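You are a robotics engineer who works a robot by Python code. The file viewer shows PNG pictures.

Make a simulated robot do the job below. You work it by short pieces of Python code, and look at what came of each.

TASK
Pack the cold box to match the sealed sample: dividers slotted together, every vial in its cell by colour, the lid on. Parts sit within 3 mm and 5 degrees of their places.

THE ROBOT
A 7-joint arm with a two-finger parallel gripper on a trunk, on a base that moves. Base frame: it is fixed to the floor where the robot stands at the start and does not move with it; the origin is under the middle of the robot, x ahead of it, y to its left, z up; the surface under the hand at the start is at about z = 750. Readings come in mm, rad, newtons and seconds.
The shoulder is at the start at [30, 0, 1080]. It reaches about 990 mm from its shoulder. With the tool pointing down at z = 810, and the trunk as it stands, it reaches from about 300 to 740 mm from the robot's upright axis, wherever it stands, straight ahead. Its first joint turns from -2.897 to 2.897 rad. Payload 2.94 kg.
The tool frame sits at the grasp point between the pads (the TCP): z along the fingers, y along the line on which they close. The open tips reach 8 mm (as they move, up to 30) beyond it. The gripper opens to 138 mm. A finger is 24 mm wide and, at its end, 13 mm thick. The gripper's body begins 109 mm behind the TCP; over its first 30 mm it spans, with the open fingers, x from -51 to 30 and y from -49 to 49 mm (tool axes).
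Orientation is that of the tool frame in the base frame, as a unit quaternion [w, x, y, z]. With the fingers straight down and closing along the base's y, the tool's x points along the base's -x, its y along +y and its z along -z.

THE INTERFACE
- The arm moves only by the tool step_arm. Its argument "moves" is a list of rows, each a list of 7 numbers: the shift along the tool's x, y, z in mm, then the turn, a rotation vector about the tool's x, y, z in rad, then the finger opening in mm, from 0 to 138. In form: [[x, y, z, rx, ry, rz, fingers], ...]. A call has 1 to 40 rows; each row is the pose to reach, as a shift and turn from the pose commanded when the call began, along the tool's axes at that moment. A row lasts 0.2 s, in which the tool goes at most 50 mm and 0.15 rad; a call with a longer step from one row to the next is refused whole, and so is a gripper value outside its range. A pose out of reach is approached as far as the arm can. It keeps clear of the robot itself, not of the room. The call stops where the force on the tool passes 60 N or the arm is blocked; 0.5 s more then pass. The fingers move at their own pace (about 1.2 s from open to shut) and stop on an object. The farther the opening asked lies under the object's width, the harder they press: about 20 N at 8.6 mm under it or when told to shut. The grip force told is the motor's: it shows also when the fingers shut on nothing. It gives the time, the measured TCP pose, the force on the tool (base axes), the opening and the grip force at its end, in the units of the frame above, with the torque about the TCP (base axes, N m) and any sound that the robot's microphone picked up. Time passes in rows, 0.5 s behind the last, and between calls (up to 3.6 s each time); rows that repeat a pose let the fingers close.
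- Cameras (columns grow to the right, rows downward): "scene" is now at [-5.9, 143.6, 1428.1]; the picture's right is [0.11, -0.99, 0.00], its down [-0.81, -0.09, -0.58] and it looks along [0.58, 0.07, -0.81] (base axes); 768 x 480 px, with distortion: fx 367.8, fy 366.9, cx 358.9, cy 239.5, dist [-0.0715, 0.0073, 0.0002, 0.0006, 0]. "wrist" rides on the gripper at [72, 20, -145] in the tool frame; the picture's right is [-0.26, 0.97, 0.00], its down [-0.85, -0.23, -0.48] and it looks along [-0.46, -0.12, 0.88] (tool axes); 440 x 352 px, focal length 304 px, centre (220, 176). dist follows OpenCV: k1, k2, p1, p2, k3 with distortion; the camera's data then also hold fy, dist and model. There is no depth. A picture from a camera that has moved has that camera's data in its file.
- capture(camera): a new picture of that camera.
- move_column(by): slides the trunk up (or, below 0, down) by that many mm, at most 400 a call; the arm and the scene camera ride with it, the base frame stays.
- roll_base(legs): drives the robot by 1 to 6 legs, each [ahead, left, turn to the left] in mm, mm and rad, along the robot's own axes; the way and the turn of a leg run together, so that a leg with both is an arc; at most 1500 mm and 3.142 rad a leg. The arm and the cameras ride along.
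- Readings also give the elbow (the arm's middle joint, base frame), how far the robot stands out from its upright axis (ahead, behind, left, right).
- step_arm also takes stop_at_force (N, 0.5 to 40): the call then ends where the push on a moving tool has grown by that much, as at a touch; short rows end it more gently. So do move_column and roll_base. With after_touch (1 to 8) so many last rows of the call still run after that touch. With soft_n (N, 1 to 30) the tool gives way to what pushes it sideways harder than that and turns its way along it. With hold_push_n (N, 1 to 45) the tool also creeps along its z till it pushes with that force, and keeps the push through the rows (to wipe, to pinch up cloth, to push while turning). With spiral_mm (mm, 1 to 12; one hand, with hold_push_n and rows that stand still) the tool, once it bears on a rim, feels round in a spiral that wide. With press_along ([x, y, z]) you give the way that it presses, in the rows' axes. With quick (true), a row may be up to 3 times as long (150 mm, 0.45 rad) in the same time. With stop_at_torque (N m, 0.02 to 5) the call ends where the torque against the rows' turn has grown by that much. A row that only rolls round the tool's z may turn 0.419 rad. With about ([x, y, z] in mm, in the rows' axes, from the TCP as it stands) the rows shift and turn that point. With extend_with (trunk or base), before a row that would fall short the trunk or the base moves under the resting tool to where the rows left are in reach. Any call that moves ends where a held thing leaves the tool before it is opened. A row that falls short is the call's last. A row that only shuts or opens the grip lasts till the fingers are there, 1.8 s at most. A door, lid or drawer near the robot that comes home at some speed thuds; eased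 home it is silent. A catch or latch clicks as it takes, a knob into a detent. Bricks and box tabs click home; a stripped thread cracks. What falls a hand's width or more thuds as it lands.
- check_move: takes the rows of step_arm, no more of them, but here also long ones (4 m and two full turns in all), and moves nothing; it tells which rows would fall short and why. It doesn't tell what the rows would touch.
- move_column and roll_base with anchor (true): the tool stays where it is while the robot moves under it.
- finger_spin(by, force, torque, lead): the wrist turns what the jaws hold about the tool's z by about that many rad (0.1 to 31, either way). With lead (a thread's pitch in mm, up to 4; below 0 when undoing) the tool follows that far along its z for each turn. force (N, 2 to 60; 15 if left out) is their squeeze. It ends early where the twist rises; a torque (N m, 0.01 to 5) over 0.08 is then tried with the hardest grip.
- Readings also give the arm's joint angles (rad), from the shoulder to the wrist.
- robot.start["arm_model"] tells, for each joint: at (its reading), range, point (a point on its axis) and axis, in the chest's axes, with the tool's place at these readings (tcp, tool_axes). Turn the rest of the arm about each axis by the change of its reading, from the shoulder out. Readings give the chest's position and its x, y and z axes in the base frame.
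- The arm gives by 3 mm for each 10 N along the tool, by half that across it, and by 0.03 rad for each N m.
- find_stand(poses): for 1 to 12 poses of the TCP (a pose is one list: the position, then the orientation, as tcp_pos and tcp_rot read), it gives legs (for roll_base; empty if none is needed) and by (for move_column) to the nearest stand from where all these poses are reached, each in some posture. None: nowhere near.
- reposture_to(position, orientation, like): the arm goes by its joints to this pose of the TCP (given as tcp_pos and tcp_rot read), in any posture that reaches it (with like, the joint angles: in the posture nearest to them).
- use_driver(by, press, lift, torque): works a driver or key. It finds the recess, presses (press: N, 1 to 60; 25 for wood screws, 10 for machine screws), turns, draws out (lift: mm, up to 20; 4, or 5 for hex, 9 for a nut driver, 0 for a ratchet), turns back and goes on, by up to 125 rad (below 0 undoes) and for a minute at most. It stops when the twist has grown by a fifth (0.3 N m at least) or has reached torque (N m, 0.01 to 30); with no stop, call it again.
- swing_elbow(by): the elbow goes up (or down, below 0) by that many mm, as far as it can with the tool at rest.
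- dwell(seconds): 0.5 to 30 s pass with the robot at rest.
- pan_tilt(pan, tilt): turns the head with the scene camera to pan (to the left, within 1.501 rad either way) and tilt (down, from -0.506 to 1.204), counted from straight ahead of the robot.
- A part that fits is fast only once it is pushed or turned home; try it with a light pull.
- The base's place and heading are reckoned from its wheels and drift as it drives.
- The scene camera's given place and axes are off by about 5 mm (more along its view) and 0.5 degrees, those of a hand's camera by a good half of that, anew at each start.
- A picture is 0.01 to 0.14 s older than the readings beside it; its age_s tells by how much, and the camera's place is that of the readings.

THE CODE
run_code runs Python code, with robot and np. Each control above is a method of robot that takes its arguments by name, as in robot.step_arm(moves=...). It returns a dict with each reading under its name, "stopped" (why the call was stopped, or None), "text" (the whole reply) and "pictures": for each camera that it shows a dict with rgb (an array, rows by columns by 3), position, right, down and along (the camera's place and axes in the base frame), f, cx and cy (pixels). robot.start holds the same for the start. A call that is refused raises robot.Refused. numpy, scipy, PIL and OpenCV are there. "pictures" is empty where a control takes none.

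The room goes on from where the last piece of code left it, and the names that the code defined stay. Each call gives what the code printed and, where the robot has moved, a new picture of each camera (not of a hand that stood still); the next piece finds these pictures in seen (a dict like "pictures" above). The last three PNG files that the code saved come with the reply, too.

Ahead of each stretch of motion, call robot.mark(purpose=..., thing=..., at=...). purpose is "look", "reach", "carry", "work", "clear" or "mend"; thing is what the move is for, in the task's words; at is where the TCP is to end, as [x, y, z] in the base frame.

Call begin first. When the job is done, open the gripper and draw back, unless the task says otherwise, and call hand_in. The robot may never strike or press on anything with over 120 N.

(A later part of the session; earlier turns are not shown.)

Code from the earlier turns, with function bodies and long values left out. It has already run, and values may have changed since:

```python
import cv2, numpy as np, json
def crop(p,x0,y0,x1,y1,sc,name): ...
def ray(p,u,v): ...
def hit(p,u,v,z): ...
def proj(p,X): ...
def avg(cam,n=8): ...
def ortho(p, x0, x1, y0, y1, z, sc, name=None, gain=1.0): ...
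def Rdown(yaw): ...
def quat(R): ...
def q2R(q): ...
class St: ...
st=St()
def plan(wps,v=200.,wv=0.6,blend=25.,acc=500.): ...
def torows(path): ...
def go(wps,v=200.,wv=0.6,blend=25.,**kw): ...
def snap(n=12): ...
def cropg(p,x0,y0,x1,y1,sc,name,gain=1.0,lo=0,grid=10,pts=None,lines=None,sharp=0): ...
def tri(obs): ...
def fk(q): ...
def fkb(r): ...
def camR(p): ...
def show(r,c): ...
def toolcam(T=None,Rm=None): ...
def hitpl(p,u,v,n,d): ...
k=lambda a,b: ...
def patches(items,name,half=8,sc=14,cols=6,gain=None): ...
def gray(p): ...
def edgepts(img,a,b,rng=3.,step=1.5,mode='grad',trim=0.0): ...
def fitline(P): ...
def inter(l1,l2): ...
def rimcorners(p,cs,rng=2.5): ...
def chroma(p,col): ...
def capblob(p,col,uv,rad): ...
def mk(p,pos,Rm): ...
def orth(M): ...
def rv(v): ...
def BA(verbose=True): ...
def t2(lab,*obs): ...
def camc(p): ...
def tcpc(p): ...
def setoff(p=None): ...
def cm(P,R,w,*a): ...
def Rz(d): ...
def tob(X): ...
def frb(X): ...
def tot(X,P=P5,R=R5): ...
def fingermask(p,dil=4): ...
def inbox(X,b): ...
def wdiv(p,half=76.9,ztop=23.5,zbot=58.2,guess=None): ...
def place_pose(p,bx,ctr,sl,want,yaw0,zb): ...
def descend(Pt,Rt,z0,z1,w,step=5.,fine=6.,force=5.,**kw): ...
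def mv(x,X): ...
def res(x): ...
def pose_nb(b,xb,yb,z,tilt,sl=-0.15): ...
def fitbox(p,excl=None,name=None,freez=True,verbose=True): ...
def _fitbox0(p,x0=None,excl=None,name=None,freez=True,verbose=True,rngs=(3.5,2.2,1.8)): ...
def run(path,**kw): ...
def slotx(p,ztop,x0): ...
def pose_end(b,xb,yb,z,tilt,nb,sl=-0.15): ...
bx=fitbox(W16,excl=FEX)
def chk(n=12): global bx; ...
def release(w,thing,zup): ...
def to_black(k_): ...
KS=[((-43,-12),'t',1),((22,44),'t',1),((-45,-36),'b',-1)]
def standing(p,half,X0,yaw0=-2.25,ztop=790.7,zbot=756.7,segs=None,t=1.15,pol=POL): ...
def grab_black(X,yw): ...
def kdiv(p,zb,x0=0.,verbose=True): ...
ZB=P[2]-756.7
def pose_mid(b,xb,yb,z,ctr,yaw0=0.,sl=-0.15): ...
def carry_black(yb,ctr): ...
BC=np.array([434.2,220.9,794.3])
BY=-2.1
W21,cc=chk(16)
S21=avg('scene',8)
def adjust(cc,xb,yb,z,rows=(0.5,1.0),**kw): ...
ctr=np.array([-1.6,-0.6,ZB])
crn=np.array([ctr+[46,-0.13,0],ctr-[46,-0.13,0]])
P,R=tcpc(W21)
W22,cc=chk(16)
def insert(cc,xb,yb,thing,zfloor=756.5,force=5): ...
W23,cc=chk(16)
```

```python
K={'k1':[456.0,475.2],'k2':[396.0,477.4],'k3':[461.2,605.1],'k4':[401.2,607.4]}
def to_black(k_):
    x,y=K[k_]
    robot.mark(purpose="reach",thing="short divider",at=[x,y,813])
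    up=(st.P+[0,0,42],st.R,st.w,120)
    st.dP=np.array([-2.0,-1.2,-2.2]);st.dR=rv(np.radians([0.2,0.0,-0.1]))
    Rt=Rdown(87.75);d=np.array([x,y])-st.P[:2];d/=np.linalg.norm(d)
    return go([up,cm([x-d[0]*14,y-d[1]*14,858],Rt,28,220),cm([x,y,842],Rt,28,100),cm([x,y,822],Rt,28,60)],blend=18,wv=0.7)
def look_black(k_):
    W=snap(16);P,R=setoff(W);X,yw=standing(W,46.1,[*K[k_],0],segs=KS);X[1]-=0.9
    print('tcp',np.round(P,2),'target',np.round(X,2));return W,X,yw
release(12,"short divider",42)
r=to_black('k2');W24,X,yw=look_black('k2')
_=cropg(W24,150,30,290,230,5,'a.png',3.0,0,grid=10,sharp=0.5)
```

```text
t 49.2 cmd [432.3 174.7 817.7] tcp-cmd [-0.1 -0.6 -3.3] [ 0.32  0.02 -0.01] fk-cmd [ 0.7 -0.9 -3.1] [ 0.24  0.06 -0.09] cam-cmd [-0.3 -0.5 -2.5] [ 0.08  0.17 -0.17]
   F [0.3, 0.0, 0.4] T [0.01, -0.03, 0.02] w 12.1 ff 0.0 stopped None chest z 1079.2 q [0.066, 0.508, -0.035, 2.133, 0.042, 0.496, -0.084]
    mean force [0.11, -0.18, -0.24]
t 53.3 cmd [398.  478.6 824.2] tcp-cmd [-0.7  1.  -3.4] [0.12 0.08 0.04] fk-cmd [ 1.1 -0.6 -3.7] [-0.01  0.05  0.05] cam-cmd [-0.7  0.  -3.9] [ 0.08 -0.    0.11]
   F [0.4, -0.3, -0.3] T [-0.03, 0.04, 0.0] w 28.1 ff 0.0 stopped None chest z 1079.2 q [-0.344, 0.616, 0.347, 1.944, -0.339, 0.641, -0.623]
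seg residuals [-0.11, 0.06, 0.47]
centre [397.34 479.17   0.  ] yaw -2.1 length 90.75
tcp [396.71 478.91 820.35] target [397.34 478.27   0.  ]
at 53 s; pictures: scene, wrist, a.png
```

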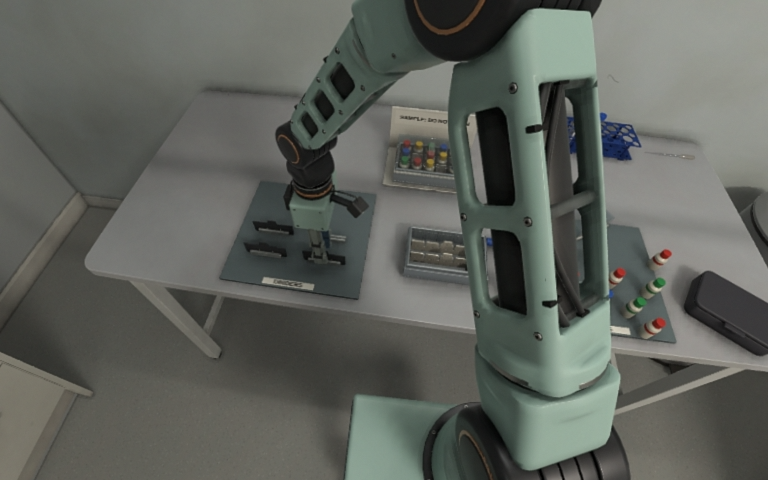

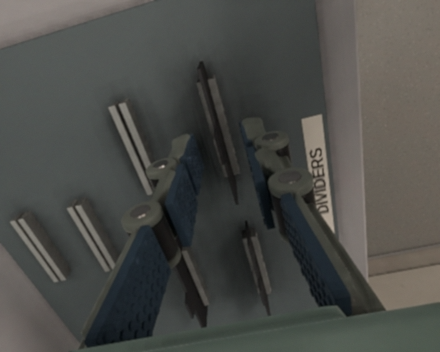

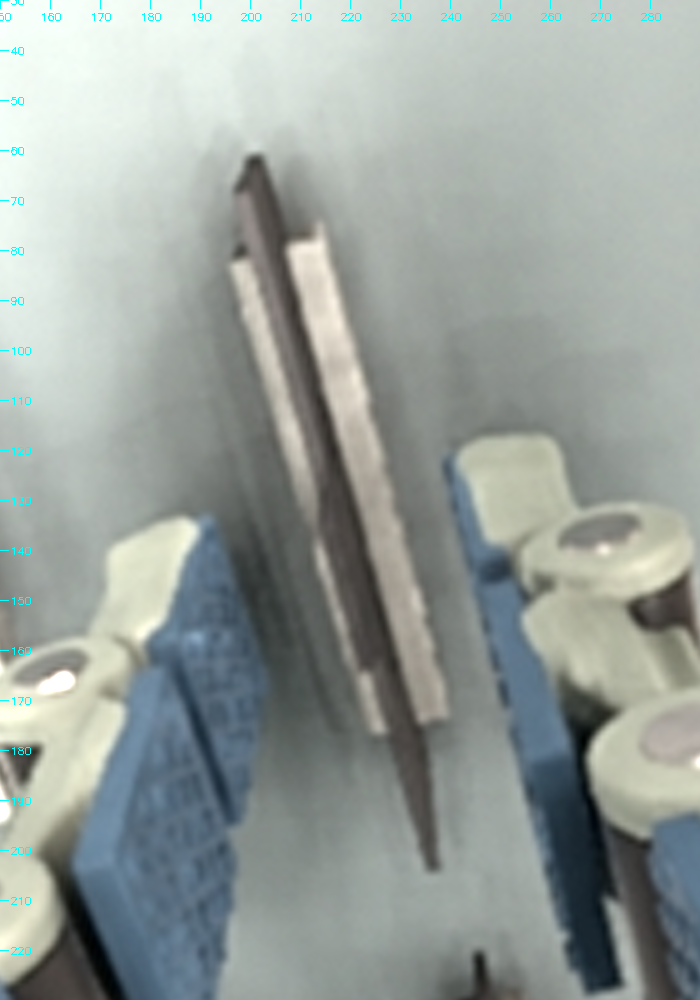

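```python
def look_black(k_):
    W=snap(16);P,R=setoff(W);X,yw=standing(W,46.1,[*K[k_],0],segs=KS);X[1]-=0.4
    print('tcp',np.round(P,2),'target',np.round(X,2));return W,X,yw
def grab_black(X,yw):
    Rt=Rdown(90+0.5*(yw-2.2)+0.15)
    path=plan([cm([X[0]-0.5,X[1],814],Rt,12)],v=30);path+=[(path[-1][0],path[-1][1],0.0)]*2
    r=run(path);W=snap(16);P,R=setoff(W);z=(st.P+st.fkoff)[2];print('tcp',np.round(P,2),'mean z',round(z,2));return W,z-756.3
X[1]+=0.5
W25,ZB=grab_black(X,yw);xe,_,_=kdiv(W25,ZB)
assert abs(xe-46)<2.6 and 1<st.last['width']<3
ctr=np.array([xe-46,-0.6,ZB]);crn=np.array([ctr+[46,-0.13,0],ctr-[46,-0.13,0]])
def carry_black(yb,ctr):
    Pt,Rt=pose_mid([BC[0],BC[1],BY],0,yb,800,ctr)
    robot.mark(purpose="carry",thing="short divider",at=[float(Pt[0]),float(Pt[1]),float(Pt[2]-43.5)])
    up=(st.P+[0,0,60],st.R,0,110)
    st.dP=np.array([0.0,-0.2,-2.8]);st.dR=rv(np.radians([0.15,0.2,0.1]))
    return go([up,cm(Pt+[2,14,22],Rt,0,220),cm(Pt+[0,0,10],Rt,0,90),cm(Pt,Rt,0,50)],blend=20,wv=0.7)
r=carry_black(-15.5,ctr)
W26,cc=chk(16);kdiv(W26,ZB,ctr[0])
_=cropg(W26,80,20,400,220,4,'a.png',1.6,0,grid=20,sharp=0.5)
```

```text
t 54.7 cmd [398.1 478.5 817.8] tcp-cmd [ 0.1 -0.4 -2.1] [ 0.08 -0.    0.01] fk-cmd [ 0.7 -0.7 -3.5] [-0.06  0.1   0.09] cam-cmd [ 0.  -2.  -2.9] [-0.13  0.02  0.17]
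   F [0.3, 0.6, 0.4] T [0.01, -0.05, -0.02] w 1.7 ff 17.1 stopped None chest z 1079.2 q [-0.347, 0.628, 0.342, 1.946, -0.344, 0.627, -0.621]
    mean force [-0.1, -0.05, 0.38]
tcp [397.42 476.21 814.73] mean z 814.92
in hand: near end x 44.93, y top -0.40, y bottom -0.93, slopes [-1.13  1.97]
t 58.7 cmd [432.6 206.3 861.4] tcp-cmd [ 0.1 -1.2 -2.7] [-0.19  0.21  0.06] fk-cmd [ 1.  -1.1 -3.1] [-0.1   0.17 -0.02] cam-cmd [ 0.4 -0.9 -2.3] [-0.2   0.2   0.05]
   F [0.5, -0.2, 0.3] T [0.02, 0.01, -0.04] w 1.7 ff 16.8 stopped None chest z 1079.2 q [-0.007, 0.405, -0.024, 2.122, 0.009, 0.614, 0.023]
box [435.12 220.58  -2.27 793.56] [(163, -0.0), (89, 0.02), (53, -0.2), (68, -0.0)]
[[-46.9, -16.34, 801.05], [45.1, -16.13, 801.07]] [ 0.   -0.35]
in hand: near end x 46.50, y top -0.35, y bottom -1.06, slopes [-0.36 -0.25]
at 59 s; pictures: scene, wrist, a.png
```

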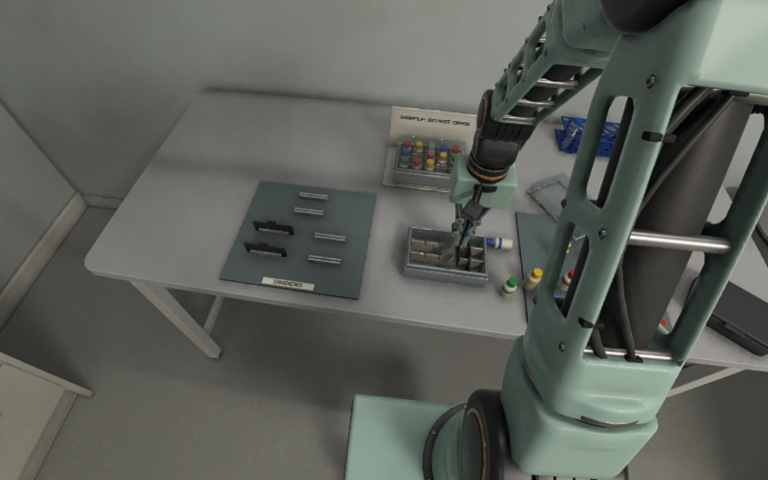

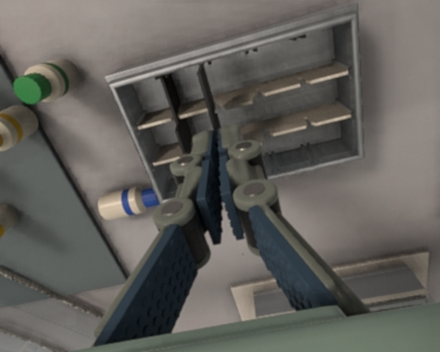

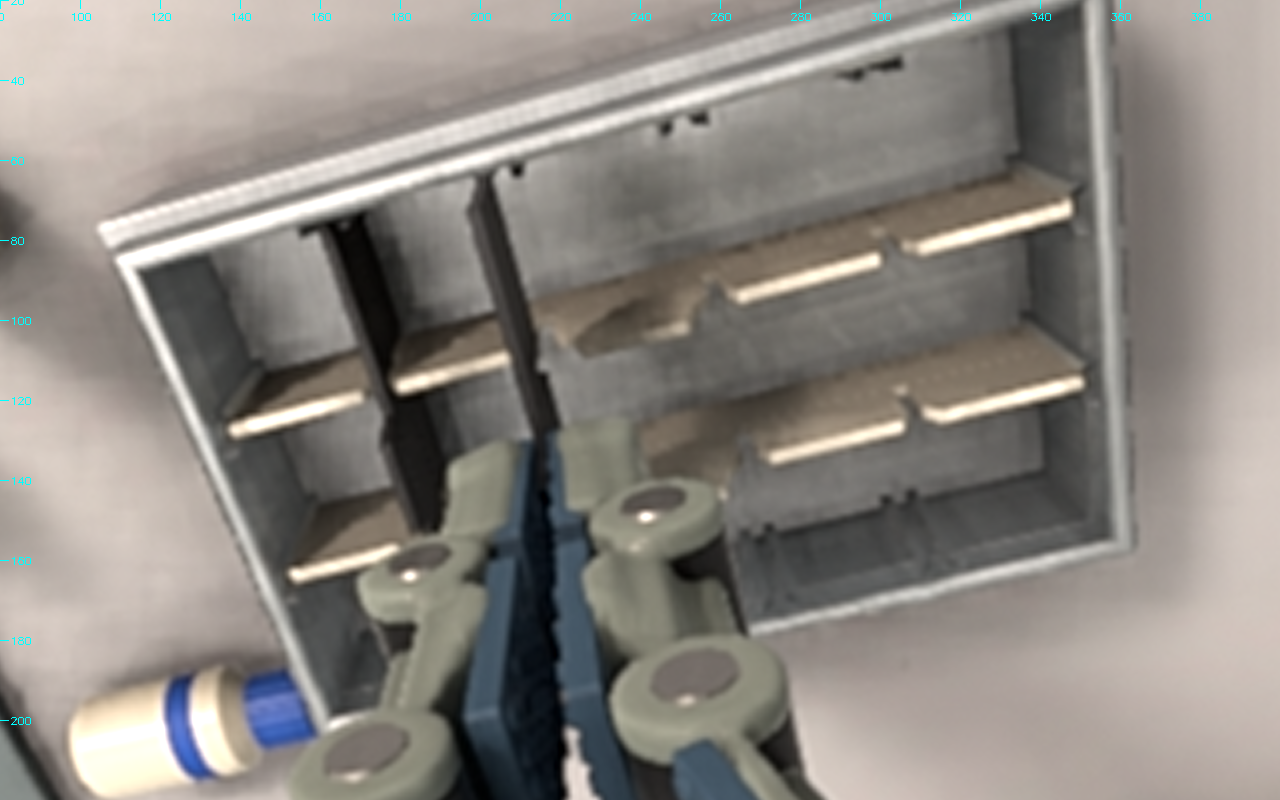

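```python
def seat(cc,yb,xb):
    r=adjust(cc,xb,yb,793.6,rows=(0.4,0.75,1.0),stop_at_force=4)
    W,cc=chk(12)
    m=cc.mean(0)
    if r['stopped'] is None and abs(m[0]-xb)<1.3 and abs(m[1]-yb)<1.2:
        r=insert(cc,xb,yb,"short divider");W,cc=chk(12)
    else: print('not inserted')
    cropg(W,40,0,440,260,3.3,'a.png',1.6,0,grid=20,sharp=0.5);return W,cc
W27,cc=seat(cc,-15.5,0.1)
```

```text
shift [ 1.03  0.69 -7.46] yaw -0.13 tilt 0.02
t 59.7 cmd [433.6 206.9 854. ] tcp-cmd [-0.5 -0.6 -1.9] [-0.08  0.07  0.19] fk-cmd [-0.2 -0.5 -2.9] [-0.07  0.08  0.17] cam-cmd [ 0.2 -0.1 -2.2] [-0.16  0.08  0.24]
   F [0.0, -0.5, 0.5] T [0.02, 0.0, 0.0] w 1.7 ff 16.7 stopped None chest z 1079.2 q [-0.009, 0.421, -0.023, 2.126, 0.01, 0.593, 0.024]
box [436.12 221.15  -2.24 793.6 ] [(169, -0.01), (91, -0.01), (53, -0.21), (70, 0.09)]
[[-46.67, -15.12, 793.74], [45.33, -14.85, 793.93]] [ 0.11 -0.31]
STOP: stopped in row 14: the force on the tool changed by as much as was asked; the commanded pose now lies on the row's line, as far along as the tool got
t 63.0 cmd [434.4 206.4 817. ] tcp-cmd [ 0.3 -1.1 -2.7] [-0.08  0.07  0.19] fk-cmd [ 0.3 -1.1 -2.9] [-0.11  0.2   0.14] cam-cmd [ 0.1 -1.  -1.1] [-0.14  0.22  0.23]
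   F [0.1, -0.1, 0.2] T [-0.02, 0.04, 0.01] w 1.7 ff 16.8 stopped stopped in row 14: the force on the tool changed by as much as was asked; the commanded pose now lies on the row's line, as far along as the tool got chest z 1079.1 q [-0.005, 0.511, -0.021, 2.128, 0.012, 0.503, 0.021]
    stopped in row 14 the force on the tool changed by as much as was asked; the commanded pose now lies on the row's line, as far along as the tool got
box [434.73 220.12  -2.25 794.39] [(206, -0.01), (108, 0.01), (58, -0.2), (79, 0.1)]
[[-45.09, -15.36, 756.98], [46.91, -15.11, 756.94]] [-0.04 -0.29]
at 63 s; pictures: scene, wrist, a.png
```

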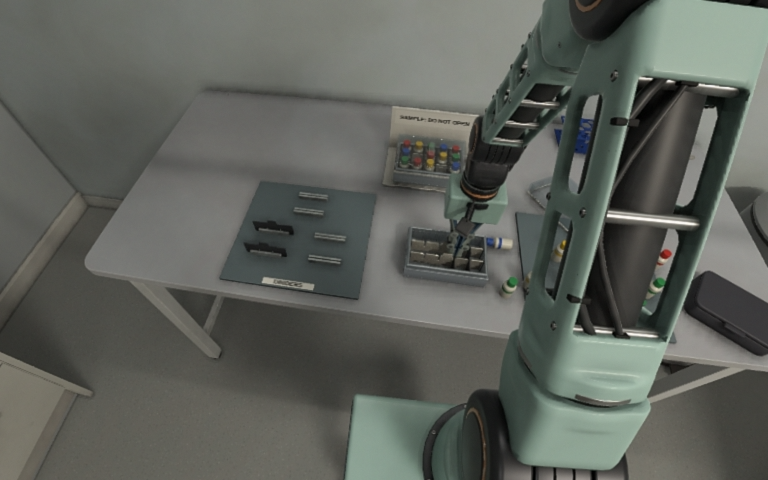

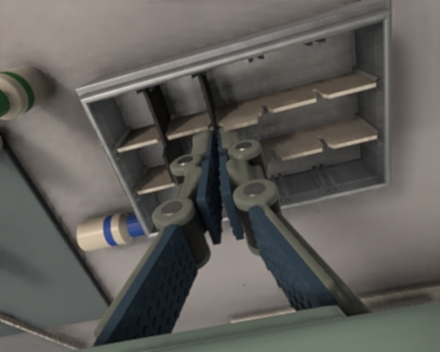

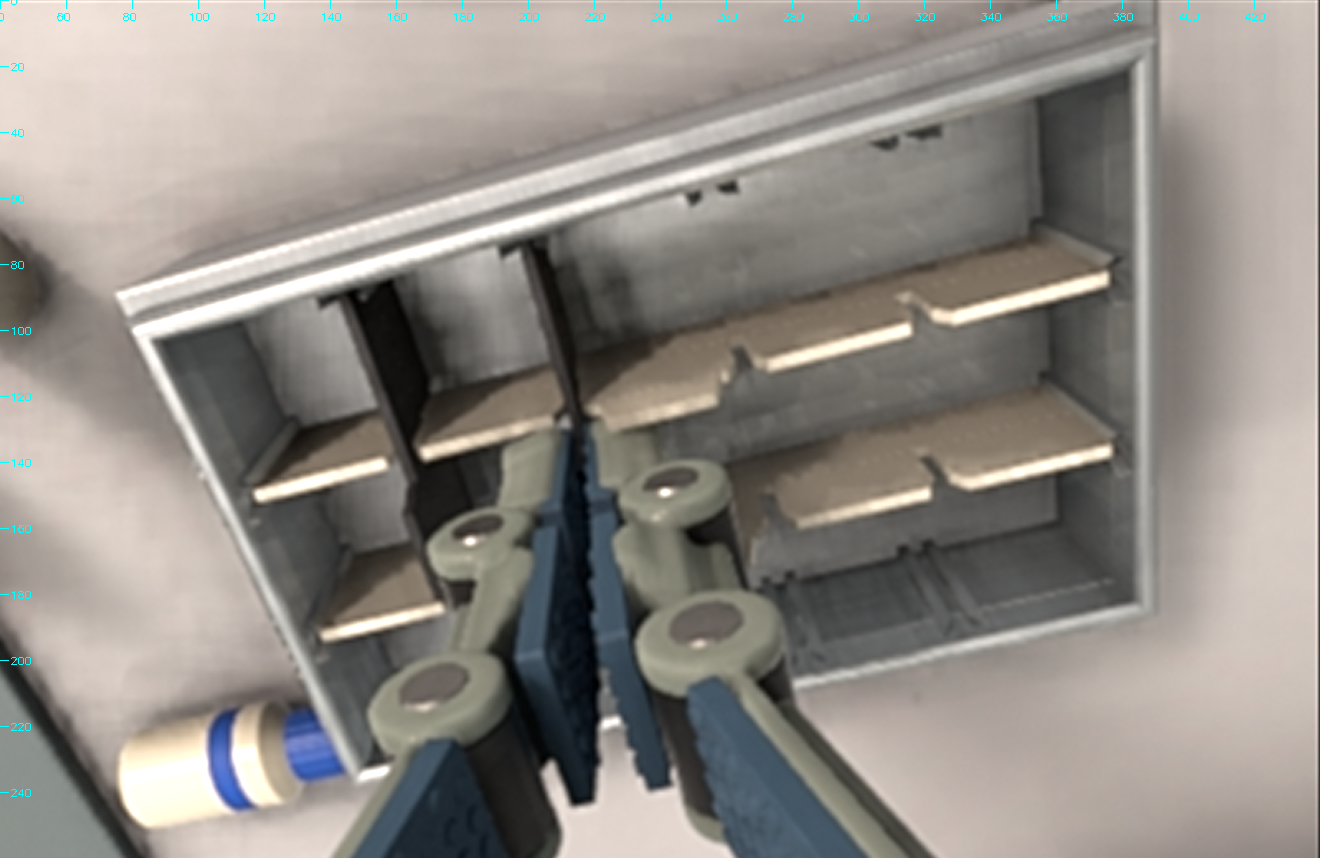

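```python
release(12,"short divider",42)
r=to_black('k4');W28,X,yw=look_black('k4')
_=cropg(W28,150,30,290,230,5,'a.png',3.0,0,grid=10,sharp=0.5)
```

```text
t 63.6 cmd [434.4 206.4 817. ] tcp-cmd [ 0.3 -1.1 -2.8] [-0.08  0.19  0.19] fk-cmd [ 0.3 -1.1 -2.8] [-0.11  0.2   0.14] cam-cmd [ 0.1 -1.  -1.2] [-0.14  0.24  0.23]
   F [0.2, 0.2, -0.9] T [-0.04, -0.01, -0.04] w 11.9 ff 0.1 stopped None chest z 1079.2 q [-0.005, 0.511, -0.021, 2.128, 0.012, 0.503, 0.021]
    mean force [-0.09, -0.09, 0.39]
t 67.7 cmd [403.2 608.6 824.2] tcp-cmd [-1.5  1.6 -2. ] [0.04 0.17 0.2 ] fk-cmd [-0.2  1.6 -3.4] [-0.01  0.13  0.13] cam-cmd [-2.   1.7 -2.1] [-0.1   0.11  0.15]
   F [-0.1, 0.2, -0.6] T [0.01, 0.01, -0.01] w 27.9 ff 0.1 stopped None chest z 1079.2 q [-0.559, 0.803, 0.372, 1.581, -0.363, 0.831, -0.456]
seg residuals [-0.12, 0.04, 0.23]
centre [401.67 608.65   0.  ] yaw -1.9 length 91.14
tcp [400.27 610.17 821.89] target [401.67 608.25   0.  ]
at 68 s; pictures: scene, wrist, a.png
```

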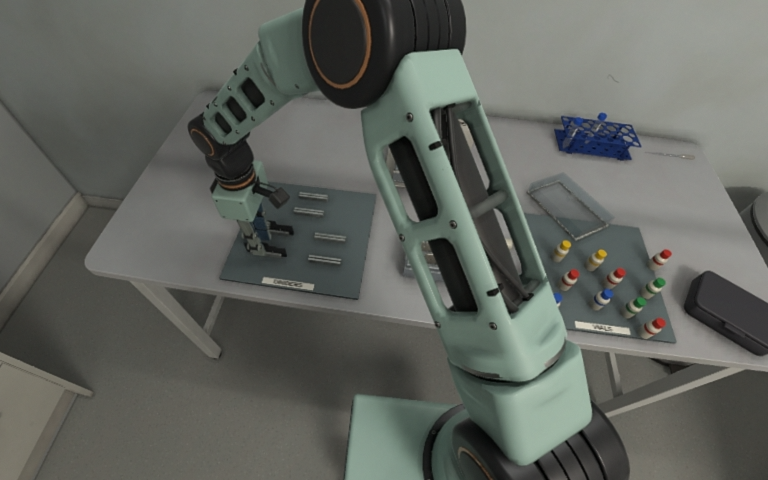

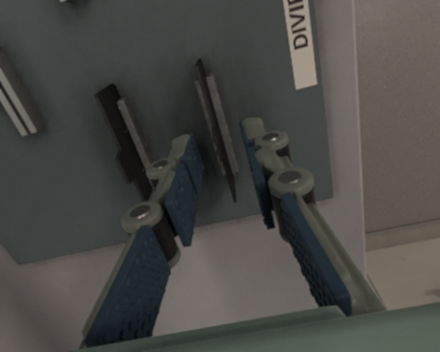

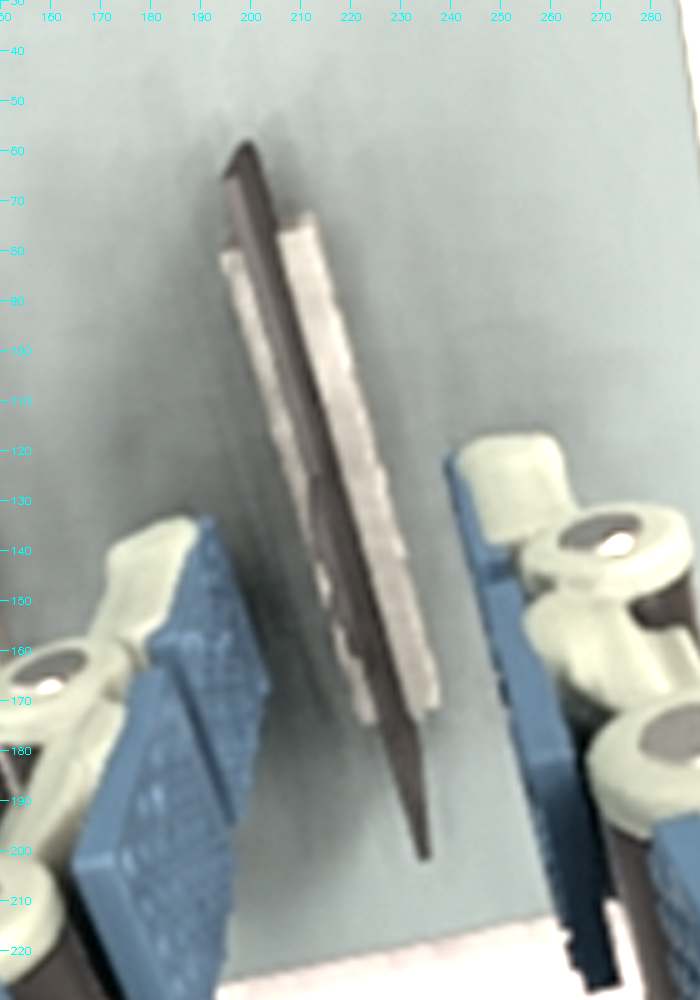

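```python
X[1]+=0.9
W29,ZB=grab_black(X,yw);xe,_,_=kdiv(W29,ZB)
assert abs(xe-46)<2.6 and 1<st.last['width']<3
ctr=np.array([xe-46,-0.6,ZB]);crn=np.array([ctr+[46,-0.13,0],ctr-[46,-0.13,0]])
BC=np.array([435.0,220.9,794.3]);BY=-2.2
r=carry_black(15.5,ctr)
W30,cc=chk(16);kdiv(W30,ZB,ctr[0])
_=cropg(W30,40,20,360,220,4,'a.png',1.6,0,grid=20,sharp=0.5)
```

```text
t 69.3 cmd [404.1 607.6 816.3] tcp-cmd [-0.6  1.2 -1.9] [0.31 0.19 0.11] fk-cmd [ 0.1  0.6 -2.6] [0.19 0.21 0.09] cam-cmd [-1.8  0.8 -2.2] [0.15 0.23 0.03]
   F [-0.3, 0.7, 0.0] T [-0.01, 0.0, -0.03] w 2.2 ff 16.4 stopped None chest z 1079.2 q [-0.552, 0.81, 0.37, 1.593, -0.365, 0.805, -0.461]
    mean force [0.3, 0.09, -0.09]
tcp [401.2  608.74 814.17] mean z 814.1
in hand: near end x 46.10, y top -0.52, y bottom -1.45, slopes [-1.46  1.16]
t 73.3 cmd [435.7 237.2 860.6] tcp-cmd [ 0.2  0.3 -5.1] [-0.2  -0.14  0.16] fk-cmd [ 1.7  1.1 -4.8] [-0.17 -0.19  0.26] cam-cmd [-0.3  0.6 -4.5] [-0.18 -0.09  0.27]
   F [0.3, -0.6, -0.7] T [0.0, 0.01, -0.02] w 2.2 ff 16.6 stopped None chest z 1079.2 q [-0.079, 0.417, -0.012, 2.112, -0.002, 0.606, 0.112]
box [434.69 220.74  -2.33 794.02] [(160, 0.0), (88, 0.09), (40, -0.2), (69, 0.1)]
[[-45.39, 16.21, 798.53], [46.6, 16.71, 799.01]] [ 0.29 -0.33]
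in hand: near end x 47.09, y top -0.41, y bottom -1.07, slopes [-0.18 -0.59]
at 73 s; pictures: scene, wrist, a.png
```

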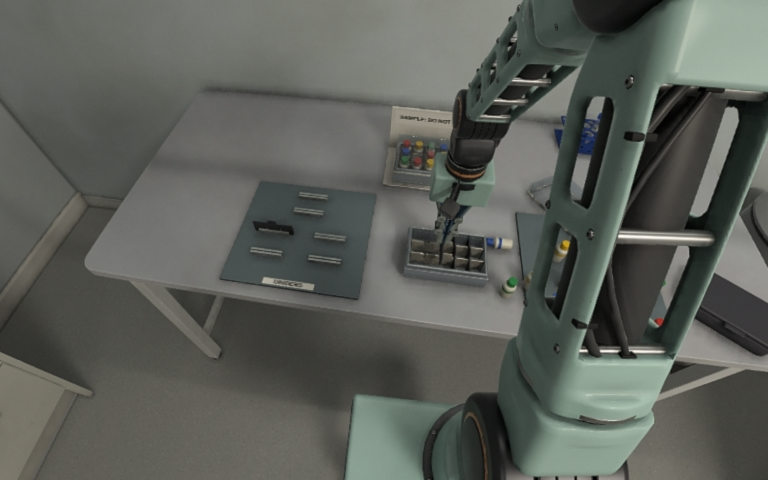

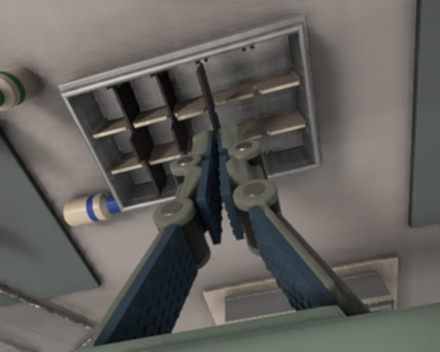

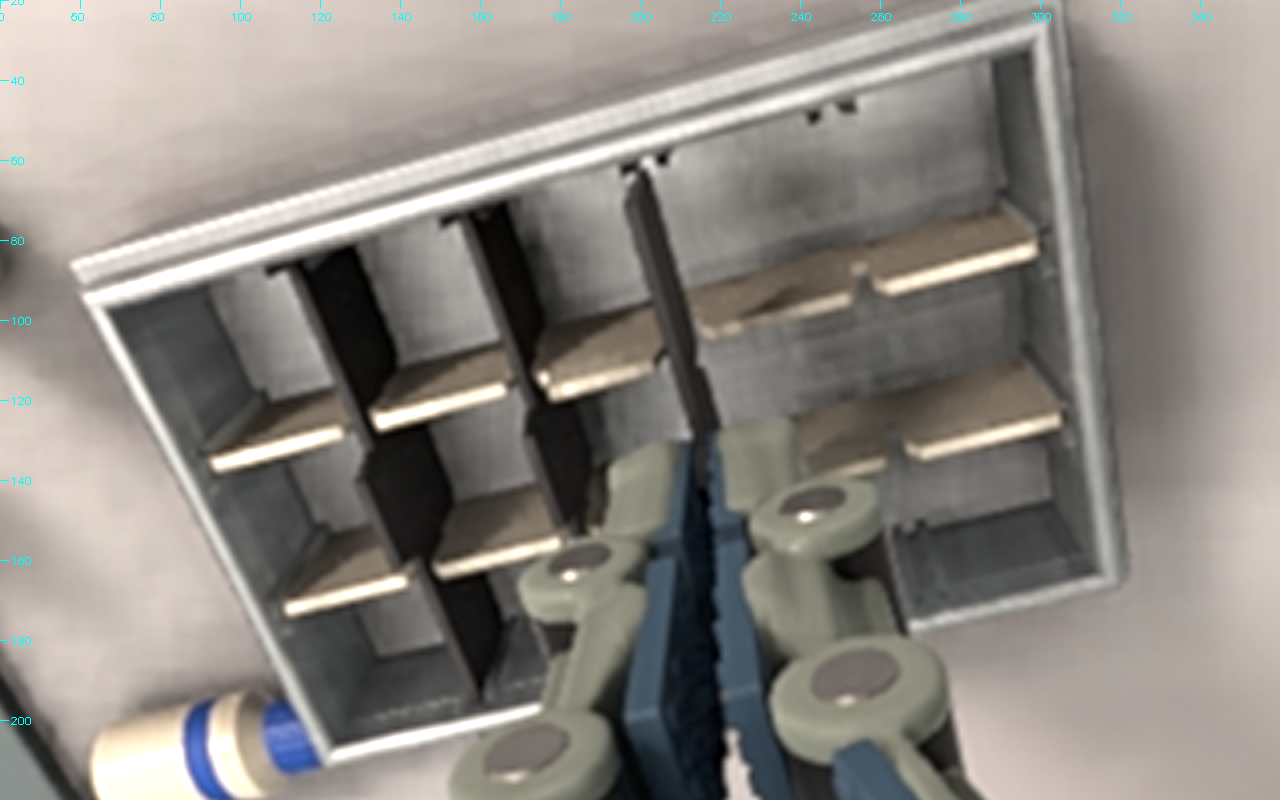

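```python
W31,cc=seat(cc,15.6,0.0)
```

```text
shift [-0.64 -0.83 -5.17] yaw -0.31 tilt 0.3
t 74.4 cmd [435.4 236.4 855.4] tcp-cmd [-0.4 -0.3 -3.2] [0.15 0.01 0.01] fk-cmd [-0.  -0.7 -3.7] [ 0.24  0.21 -0.01] cam-cmd [ 0.6 -0.2 -2.6] [0.22 0.1  0.07]
   F [0.1, 1.3, -0.2] T [0.0, -0.01, 0.02] w 2.2 ff 16.0 stopped None chest z 1079.2 q [-0.065, 0.428, -0.009, 2.11, 0.01, 0.609, 0.101]
box [435.7  222.35  -2.3  793.67] [(162, -0.0), (89, 0.0), (38, -0.2), (70, 0.1)]
[[-46.86, 14.57, 795.62], [45.14, 14.2, 795.29]] [-0.2   0.07]
not inserted
at 74 s; pictures: scene, wrist, a.png
```

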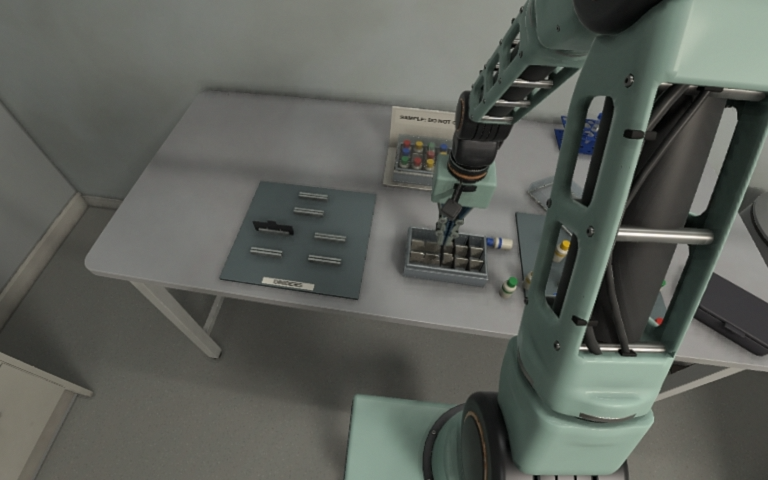

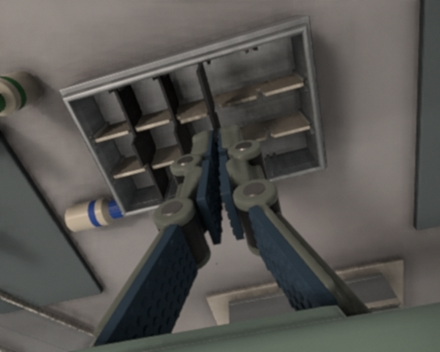

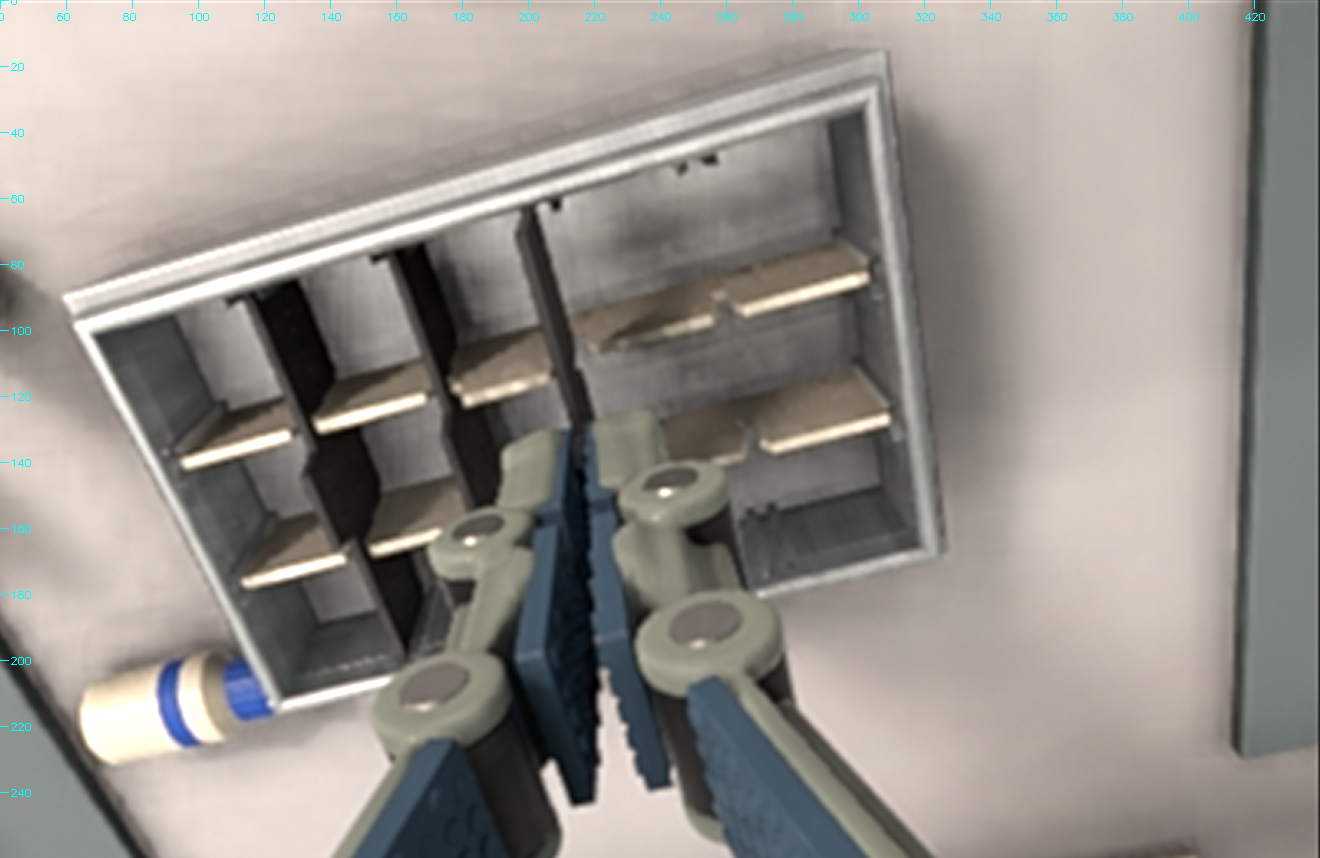

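```python
r=insert(cc,-0.2,15.4,"short divider");W32,cc=chk(12)
_=cropg(W32,0,0,400,260,3.3,'a.png',1.6,0,grid=20,sharp=0.5)
```

```text
STOP: stopped in row 14: the force on the tool changed by as much as was asked; the commanded pose now lies on the row's line, as far along as the tool got
t 77.6 cmd [436.1 237.3 817.8] tcp-cmd [ 1.2  0.1 -3.1] [0.15 0.01 0.24] fk-cmd [ 1.1 -0.  -3.8] [ 0.2  -0.02  0.19] cam-cmd [ 0.4  0.  -2.5] [0.08 0.19 0.19]
   F [0.5, -0.6, 1.0] T [-0.04, -0.06, 0.0] w 2.2 ff 16.3 stopped stopped in row 14: the force on the tool changed by as much as was asked; the commanded pose now lies on the row's line, as far along as the tool got chest z 1079.2 q [-0.068, 0.518, -0.007, 2.115, 0.009, 0.51, 0.103]
    stopped in row 14 the force on the tool changed by as much as was asked; the commanded pose now lies on the row's line, as far along as the tool got
box [434.64 221.4   -2.3  794.42] [(196, -0.01), (105, -0.0), (39, -0.2), (81, -0.0)]
[[-45.63, 16.32, 757.28], [46.37, 16.14, 756.82]] [-0.29 -0.07]
at 78 s; pictures: scene, wrist, a.png
```

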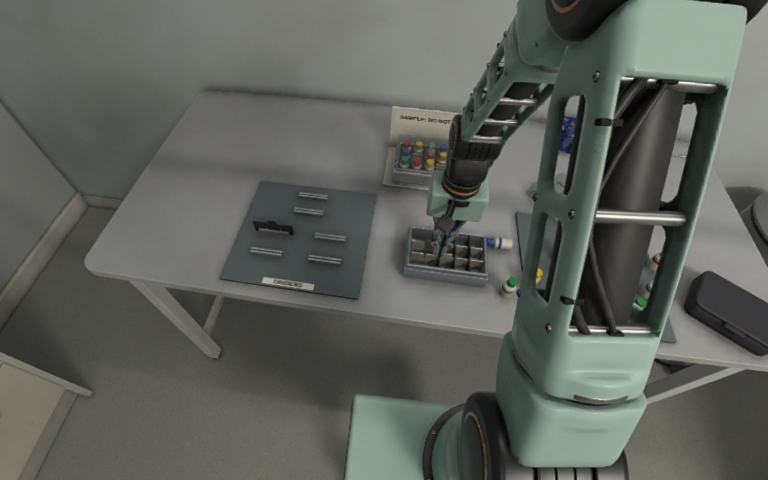

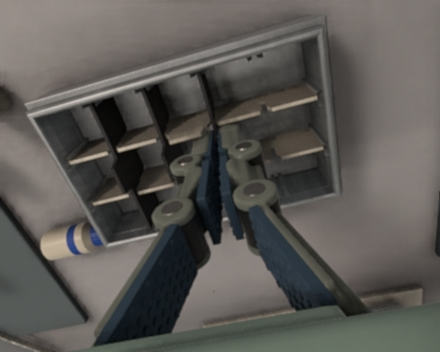

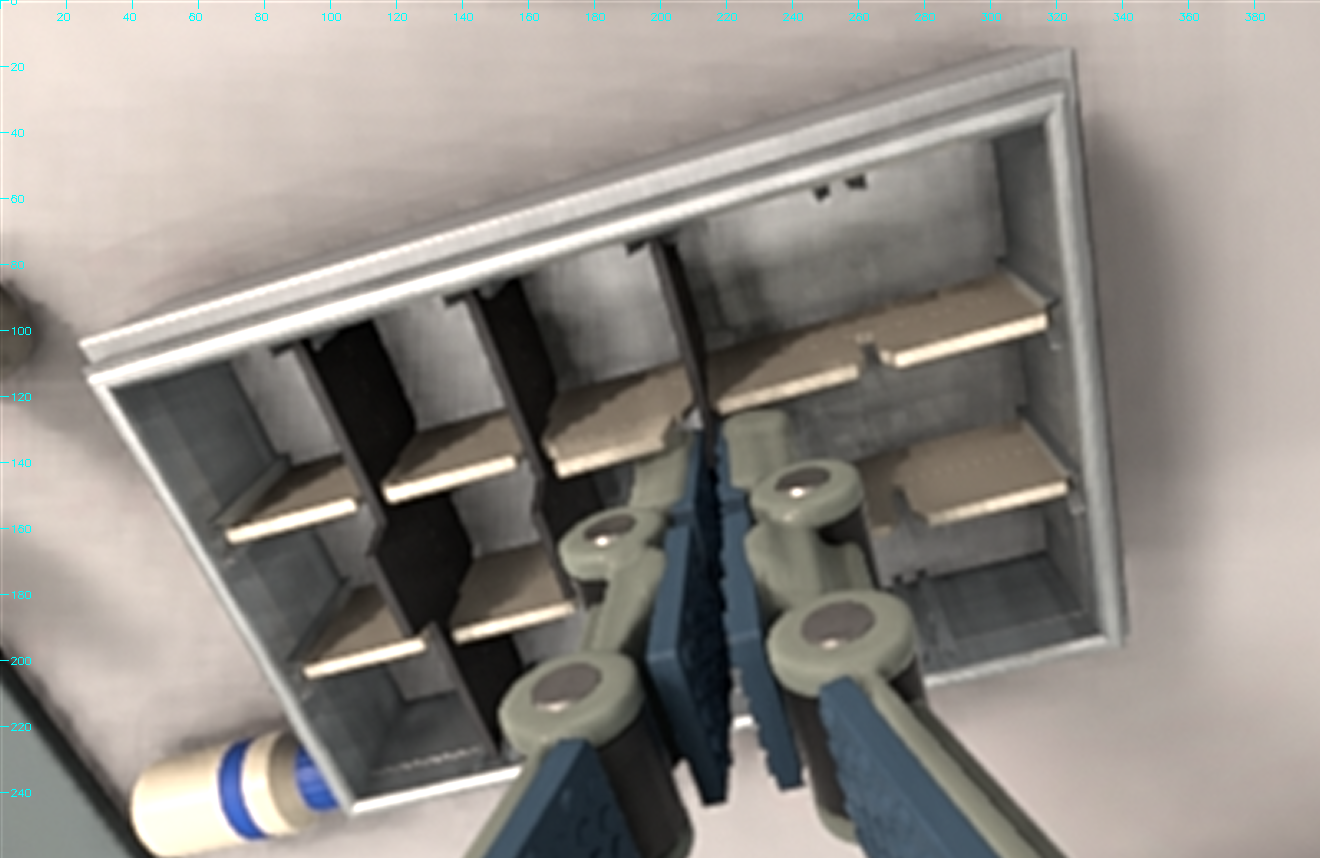

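```python
release(12,"short divider",42)
K['k3']=[461.6,605.0]
r=to_black('k3');W33,X,yw=look_black('k3')
_=cropg(W33,150,30,290,230,5,'a.png',3.0,0,grid=10,sharp=0.5)
```

```text
t 78.1 cmd [436.1 237.3 817.8] tcp-cmd [ 1.1  0.4 -3.1] [0.15 0.01 0.24] fk-cmd [ 1.2  0.1 -3.8] [ 0.2  -0.02  0.19] cam-cmd [ 0.2  0.2 -2.5] [0.08 0.18 0.2 ]
   F [0.2, -0.3, 0.5] T [0.01, 0.02, -0.02] w 12.2 ff 0.2 stopped None chest z 1079.2 q [-0.068, 0.518, -0.007, 2.115, 0.009, 0.51, 0.103]
    mean force [0.07, -0.2, 0.22]
t 82.1 cmd [463.6 606.2 824.2] tcp-cmd [ 1.6  1.5 -5.4] [0.28 0.08 0.21] fk-cmd [ 1.   0.7 -6.5] [0.36 0.21 0.17] cam-cmd [-0.7 -1.9 -6.6] [0.34 0.11 0.2 ]
   F [-0.2, 0.2, 0.5] T [-0.02, 0.0, 0.02] w 28.1 ff 0.1 stopped None chest z 1079.2 q [-0.503, 0.901, 0.37, 1.393, -0.36, 0.915, -0.567]
seg residuals [-0.07, 0.02, 0.39]
centre [461.34 604.52   0.  ] yaw -1.93 length 90.84
tcp [461.91 605.3  817.94] target [461.34 604.12   0.  ]
at 82 s; pictures: scene, wrist, a.png
```

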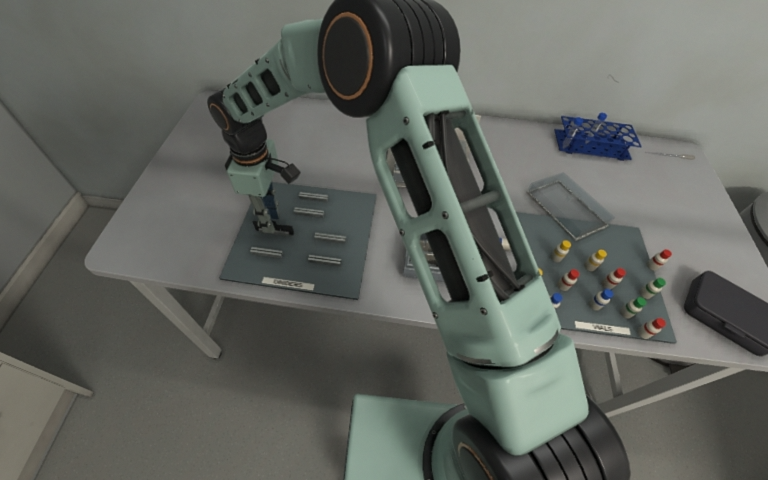

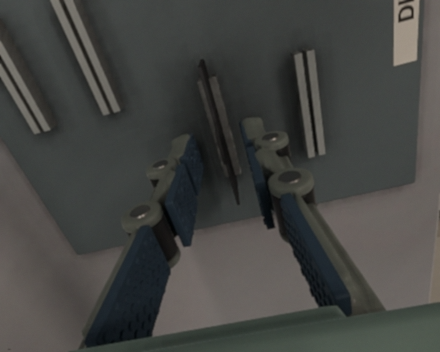

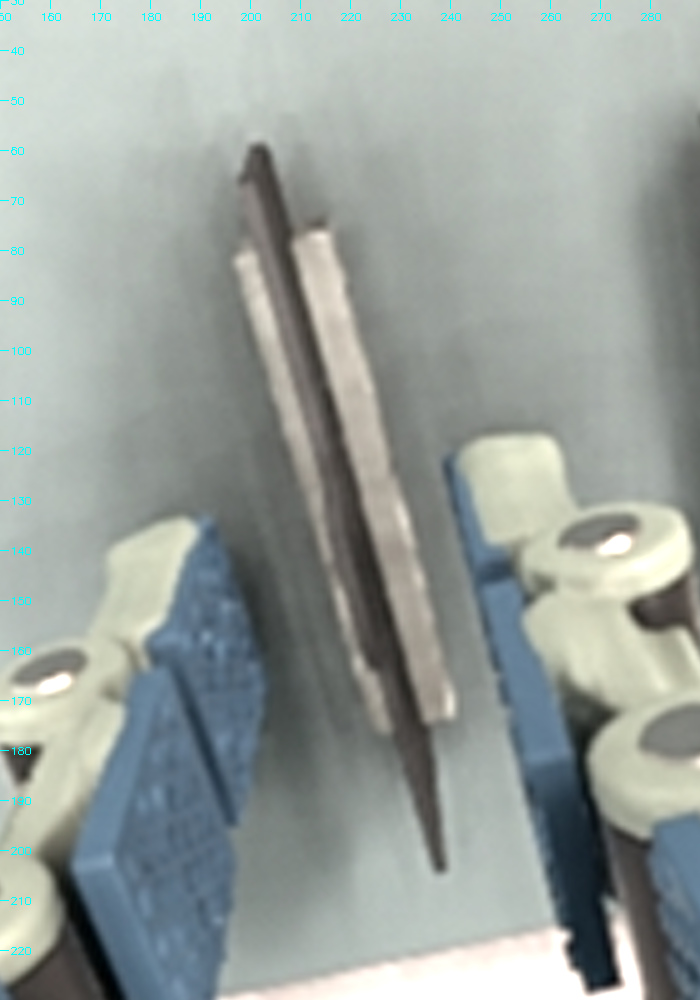

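```python
X[1]+=0.6
W34,ZB=grab_black(X,yw);xe,_,_=kdiv(W34,ZB)
assert abs(xe-46)<2.6 and 1<st.last['width']<3
ctr=np.array([xe-46,-0.6,ZB]);crn=np.array([ctr+[46,-0.13,0],ctr-[46,-0.13,0]])
BC=np.array([435.0,221.2,794.3]);BY=-2.28
def carry_black(yb,ctr):
    Pt,Rt=pose_mid([BC[0],BC[1],BY],0,yb,800,ctr)
    robot.mark(purpose="carry",thing="short divider",at=[float(Pt[0]),float(Pt[1]),float(Pt[2]-43.5)])
    up=(st.P+[0,0,60],st.R,0,110)
    st.dP=np.array([0.0,0.2,-4.0]);st.dR=rv(np.radians([0.0,0.05,0.15]))
    return go([up,cm(Pt+[2,14,22],Rt,0,220),cm(Pt+[0,0,10],Rt,0,90),cm(Pt,Rt,0,50)],blend=20,wv=0.7)
r=carry_black(46.6,ctr)
W35,cc=chk(16);kdiv(W35,ZB,ctr[0])
_=cropg(W35,0,20,320,240,4,'a.png',1.6,0,grid=20,sharp=0.5)
```

```text
t 83.2 cmd [462.5 605.6 820.3] tcp-cmd [ 1.1  1.8 -5.4] [0.02 0.28 0.17] fk-cmd [ 1.   1.6 -5.4] [0.06 0.22 0.15] cam-cmd [ 0.8  0.4 -4. ] [-0.11  0.05  0.07]
   F [0.5, 0.4, -0.1] T [0.0, 0.0, 0.0] w 2.3 ff 16.4 stopped None chest z 1079.2 q [-0.511, 0.906, 0.365, 1.391, -0.365, 0.916, -0.56]
    mean force [-0.05, -0.04, 0.39]
tcp [462.66 605.75 816.06] mean z 815.26
in hand: near end x 46.44, y top -0.46, y bottom -1.33, slopes [1.29 1.28]
t 87.2 cmd [437.3 268.1 863. ] tcp-cmd [ 0.2  0.2 -3.6] [ 0.11 -0.07  0.17] fk-cmd [-0.2  0.5 -4.3] [ 0.18 -0.02  0.08] cam-cmd [-0.4  1.  -3.3] [ 0.22 -0.02  0.16]
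   F [0.6, -0.1, -0.1] T [-0.01, 0.02, -0.01] w 2.3 ff 16.3 stopped None chest z 1079.2 q [-0.134, 0.419, 0.003, 2.096, 0.003, 0.625, 0.182]
box [435.51 222.41  -2.26 794.06] [(151, 0.0), (83, 0.0), (38, -0.0), (69, -0.01)]
[[-46.74, 47.62, 800.83], [45.26, 47.63, 800.93]] [0.07 0.22]
in hand: near end x 48.13, y top -0.40, y bottom -1.05, slopes [-0.2  -0.51]
at 87 s; pictures: scene, wrist, a.png
```

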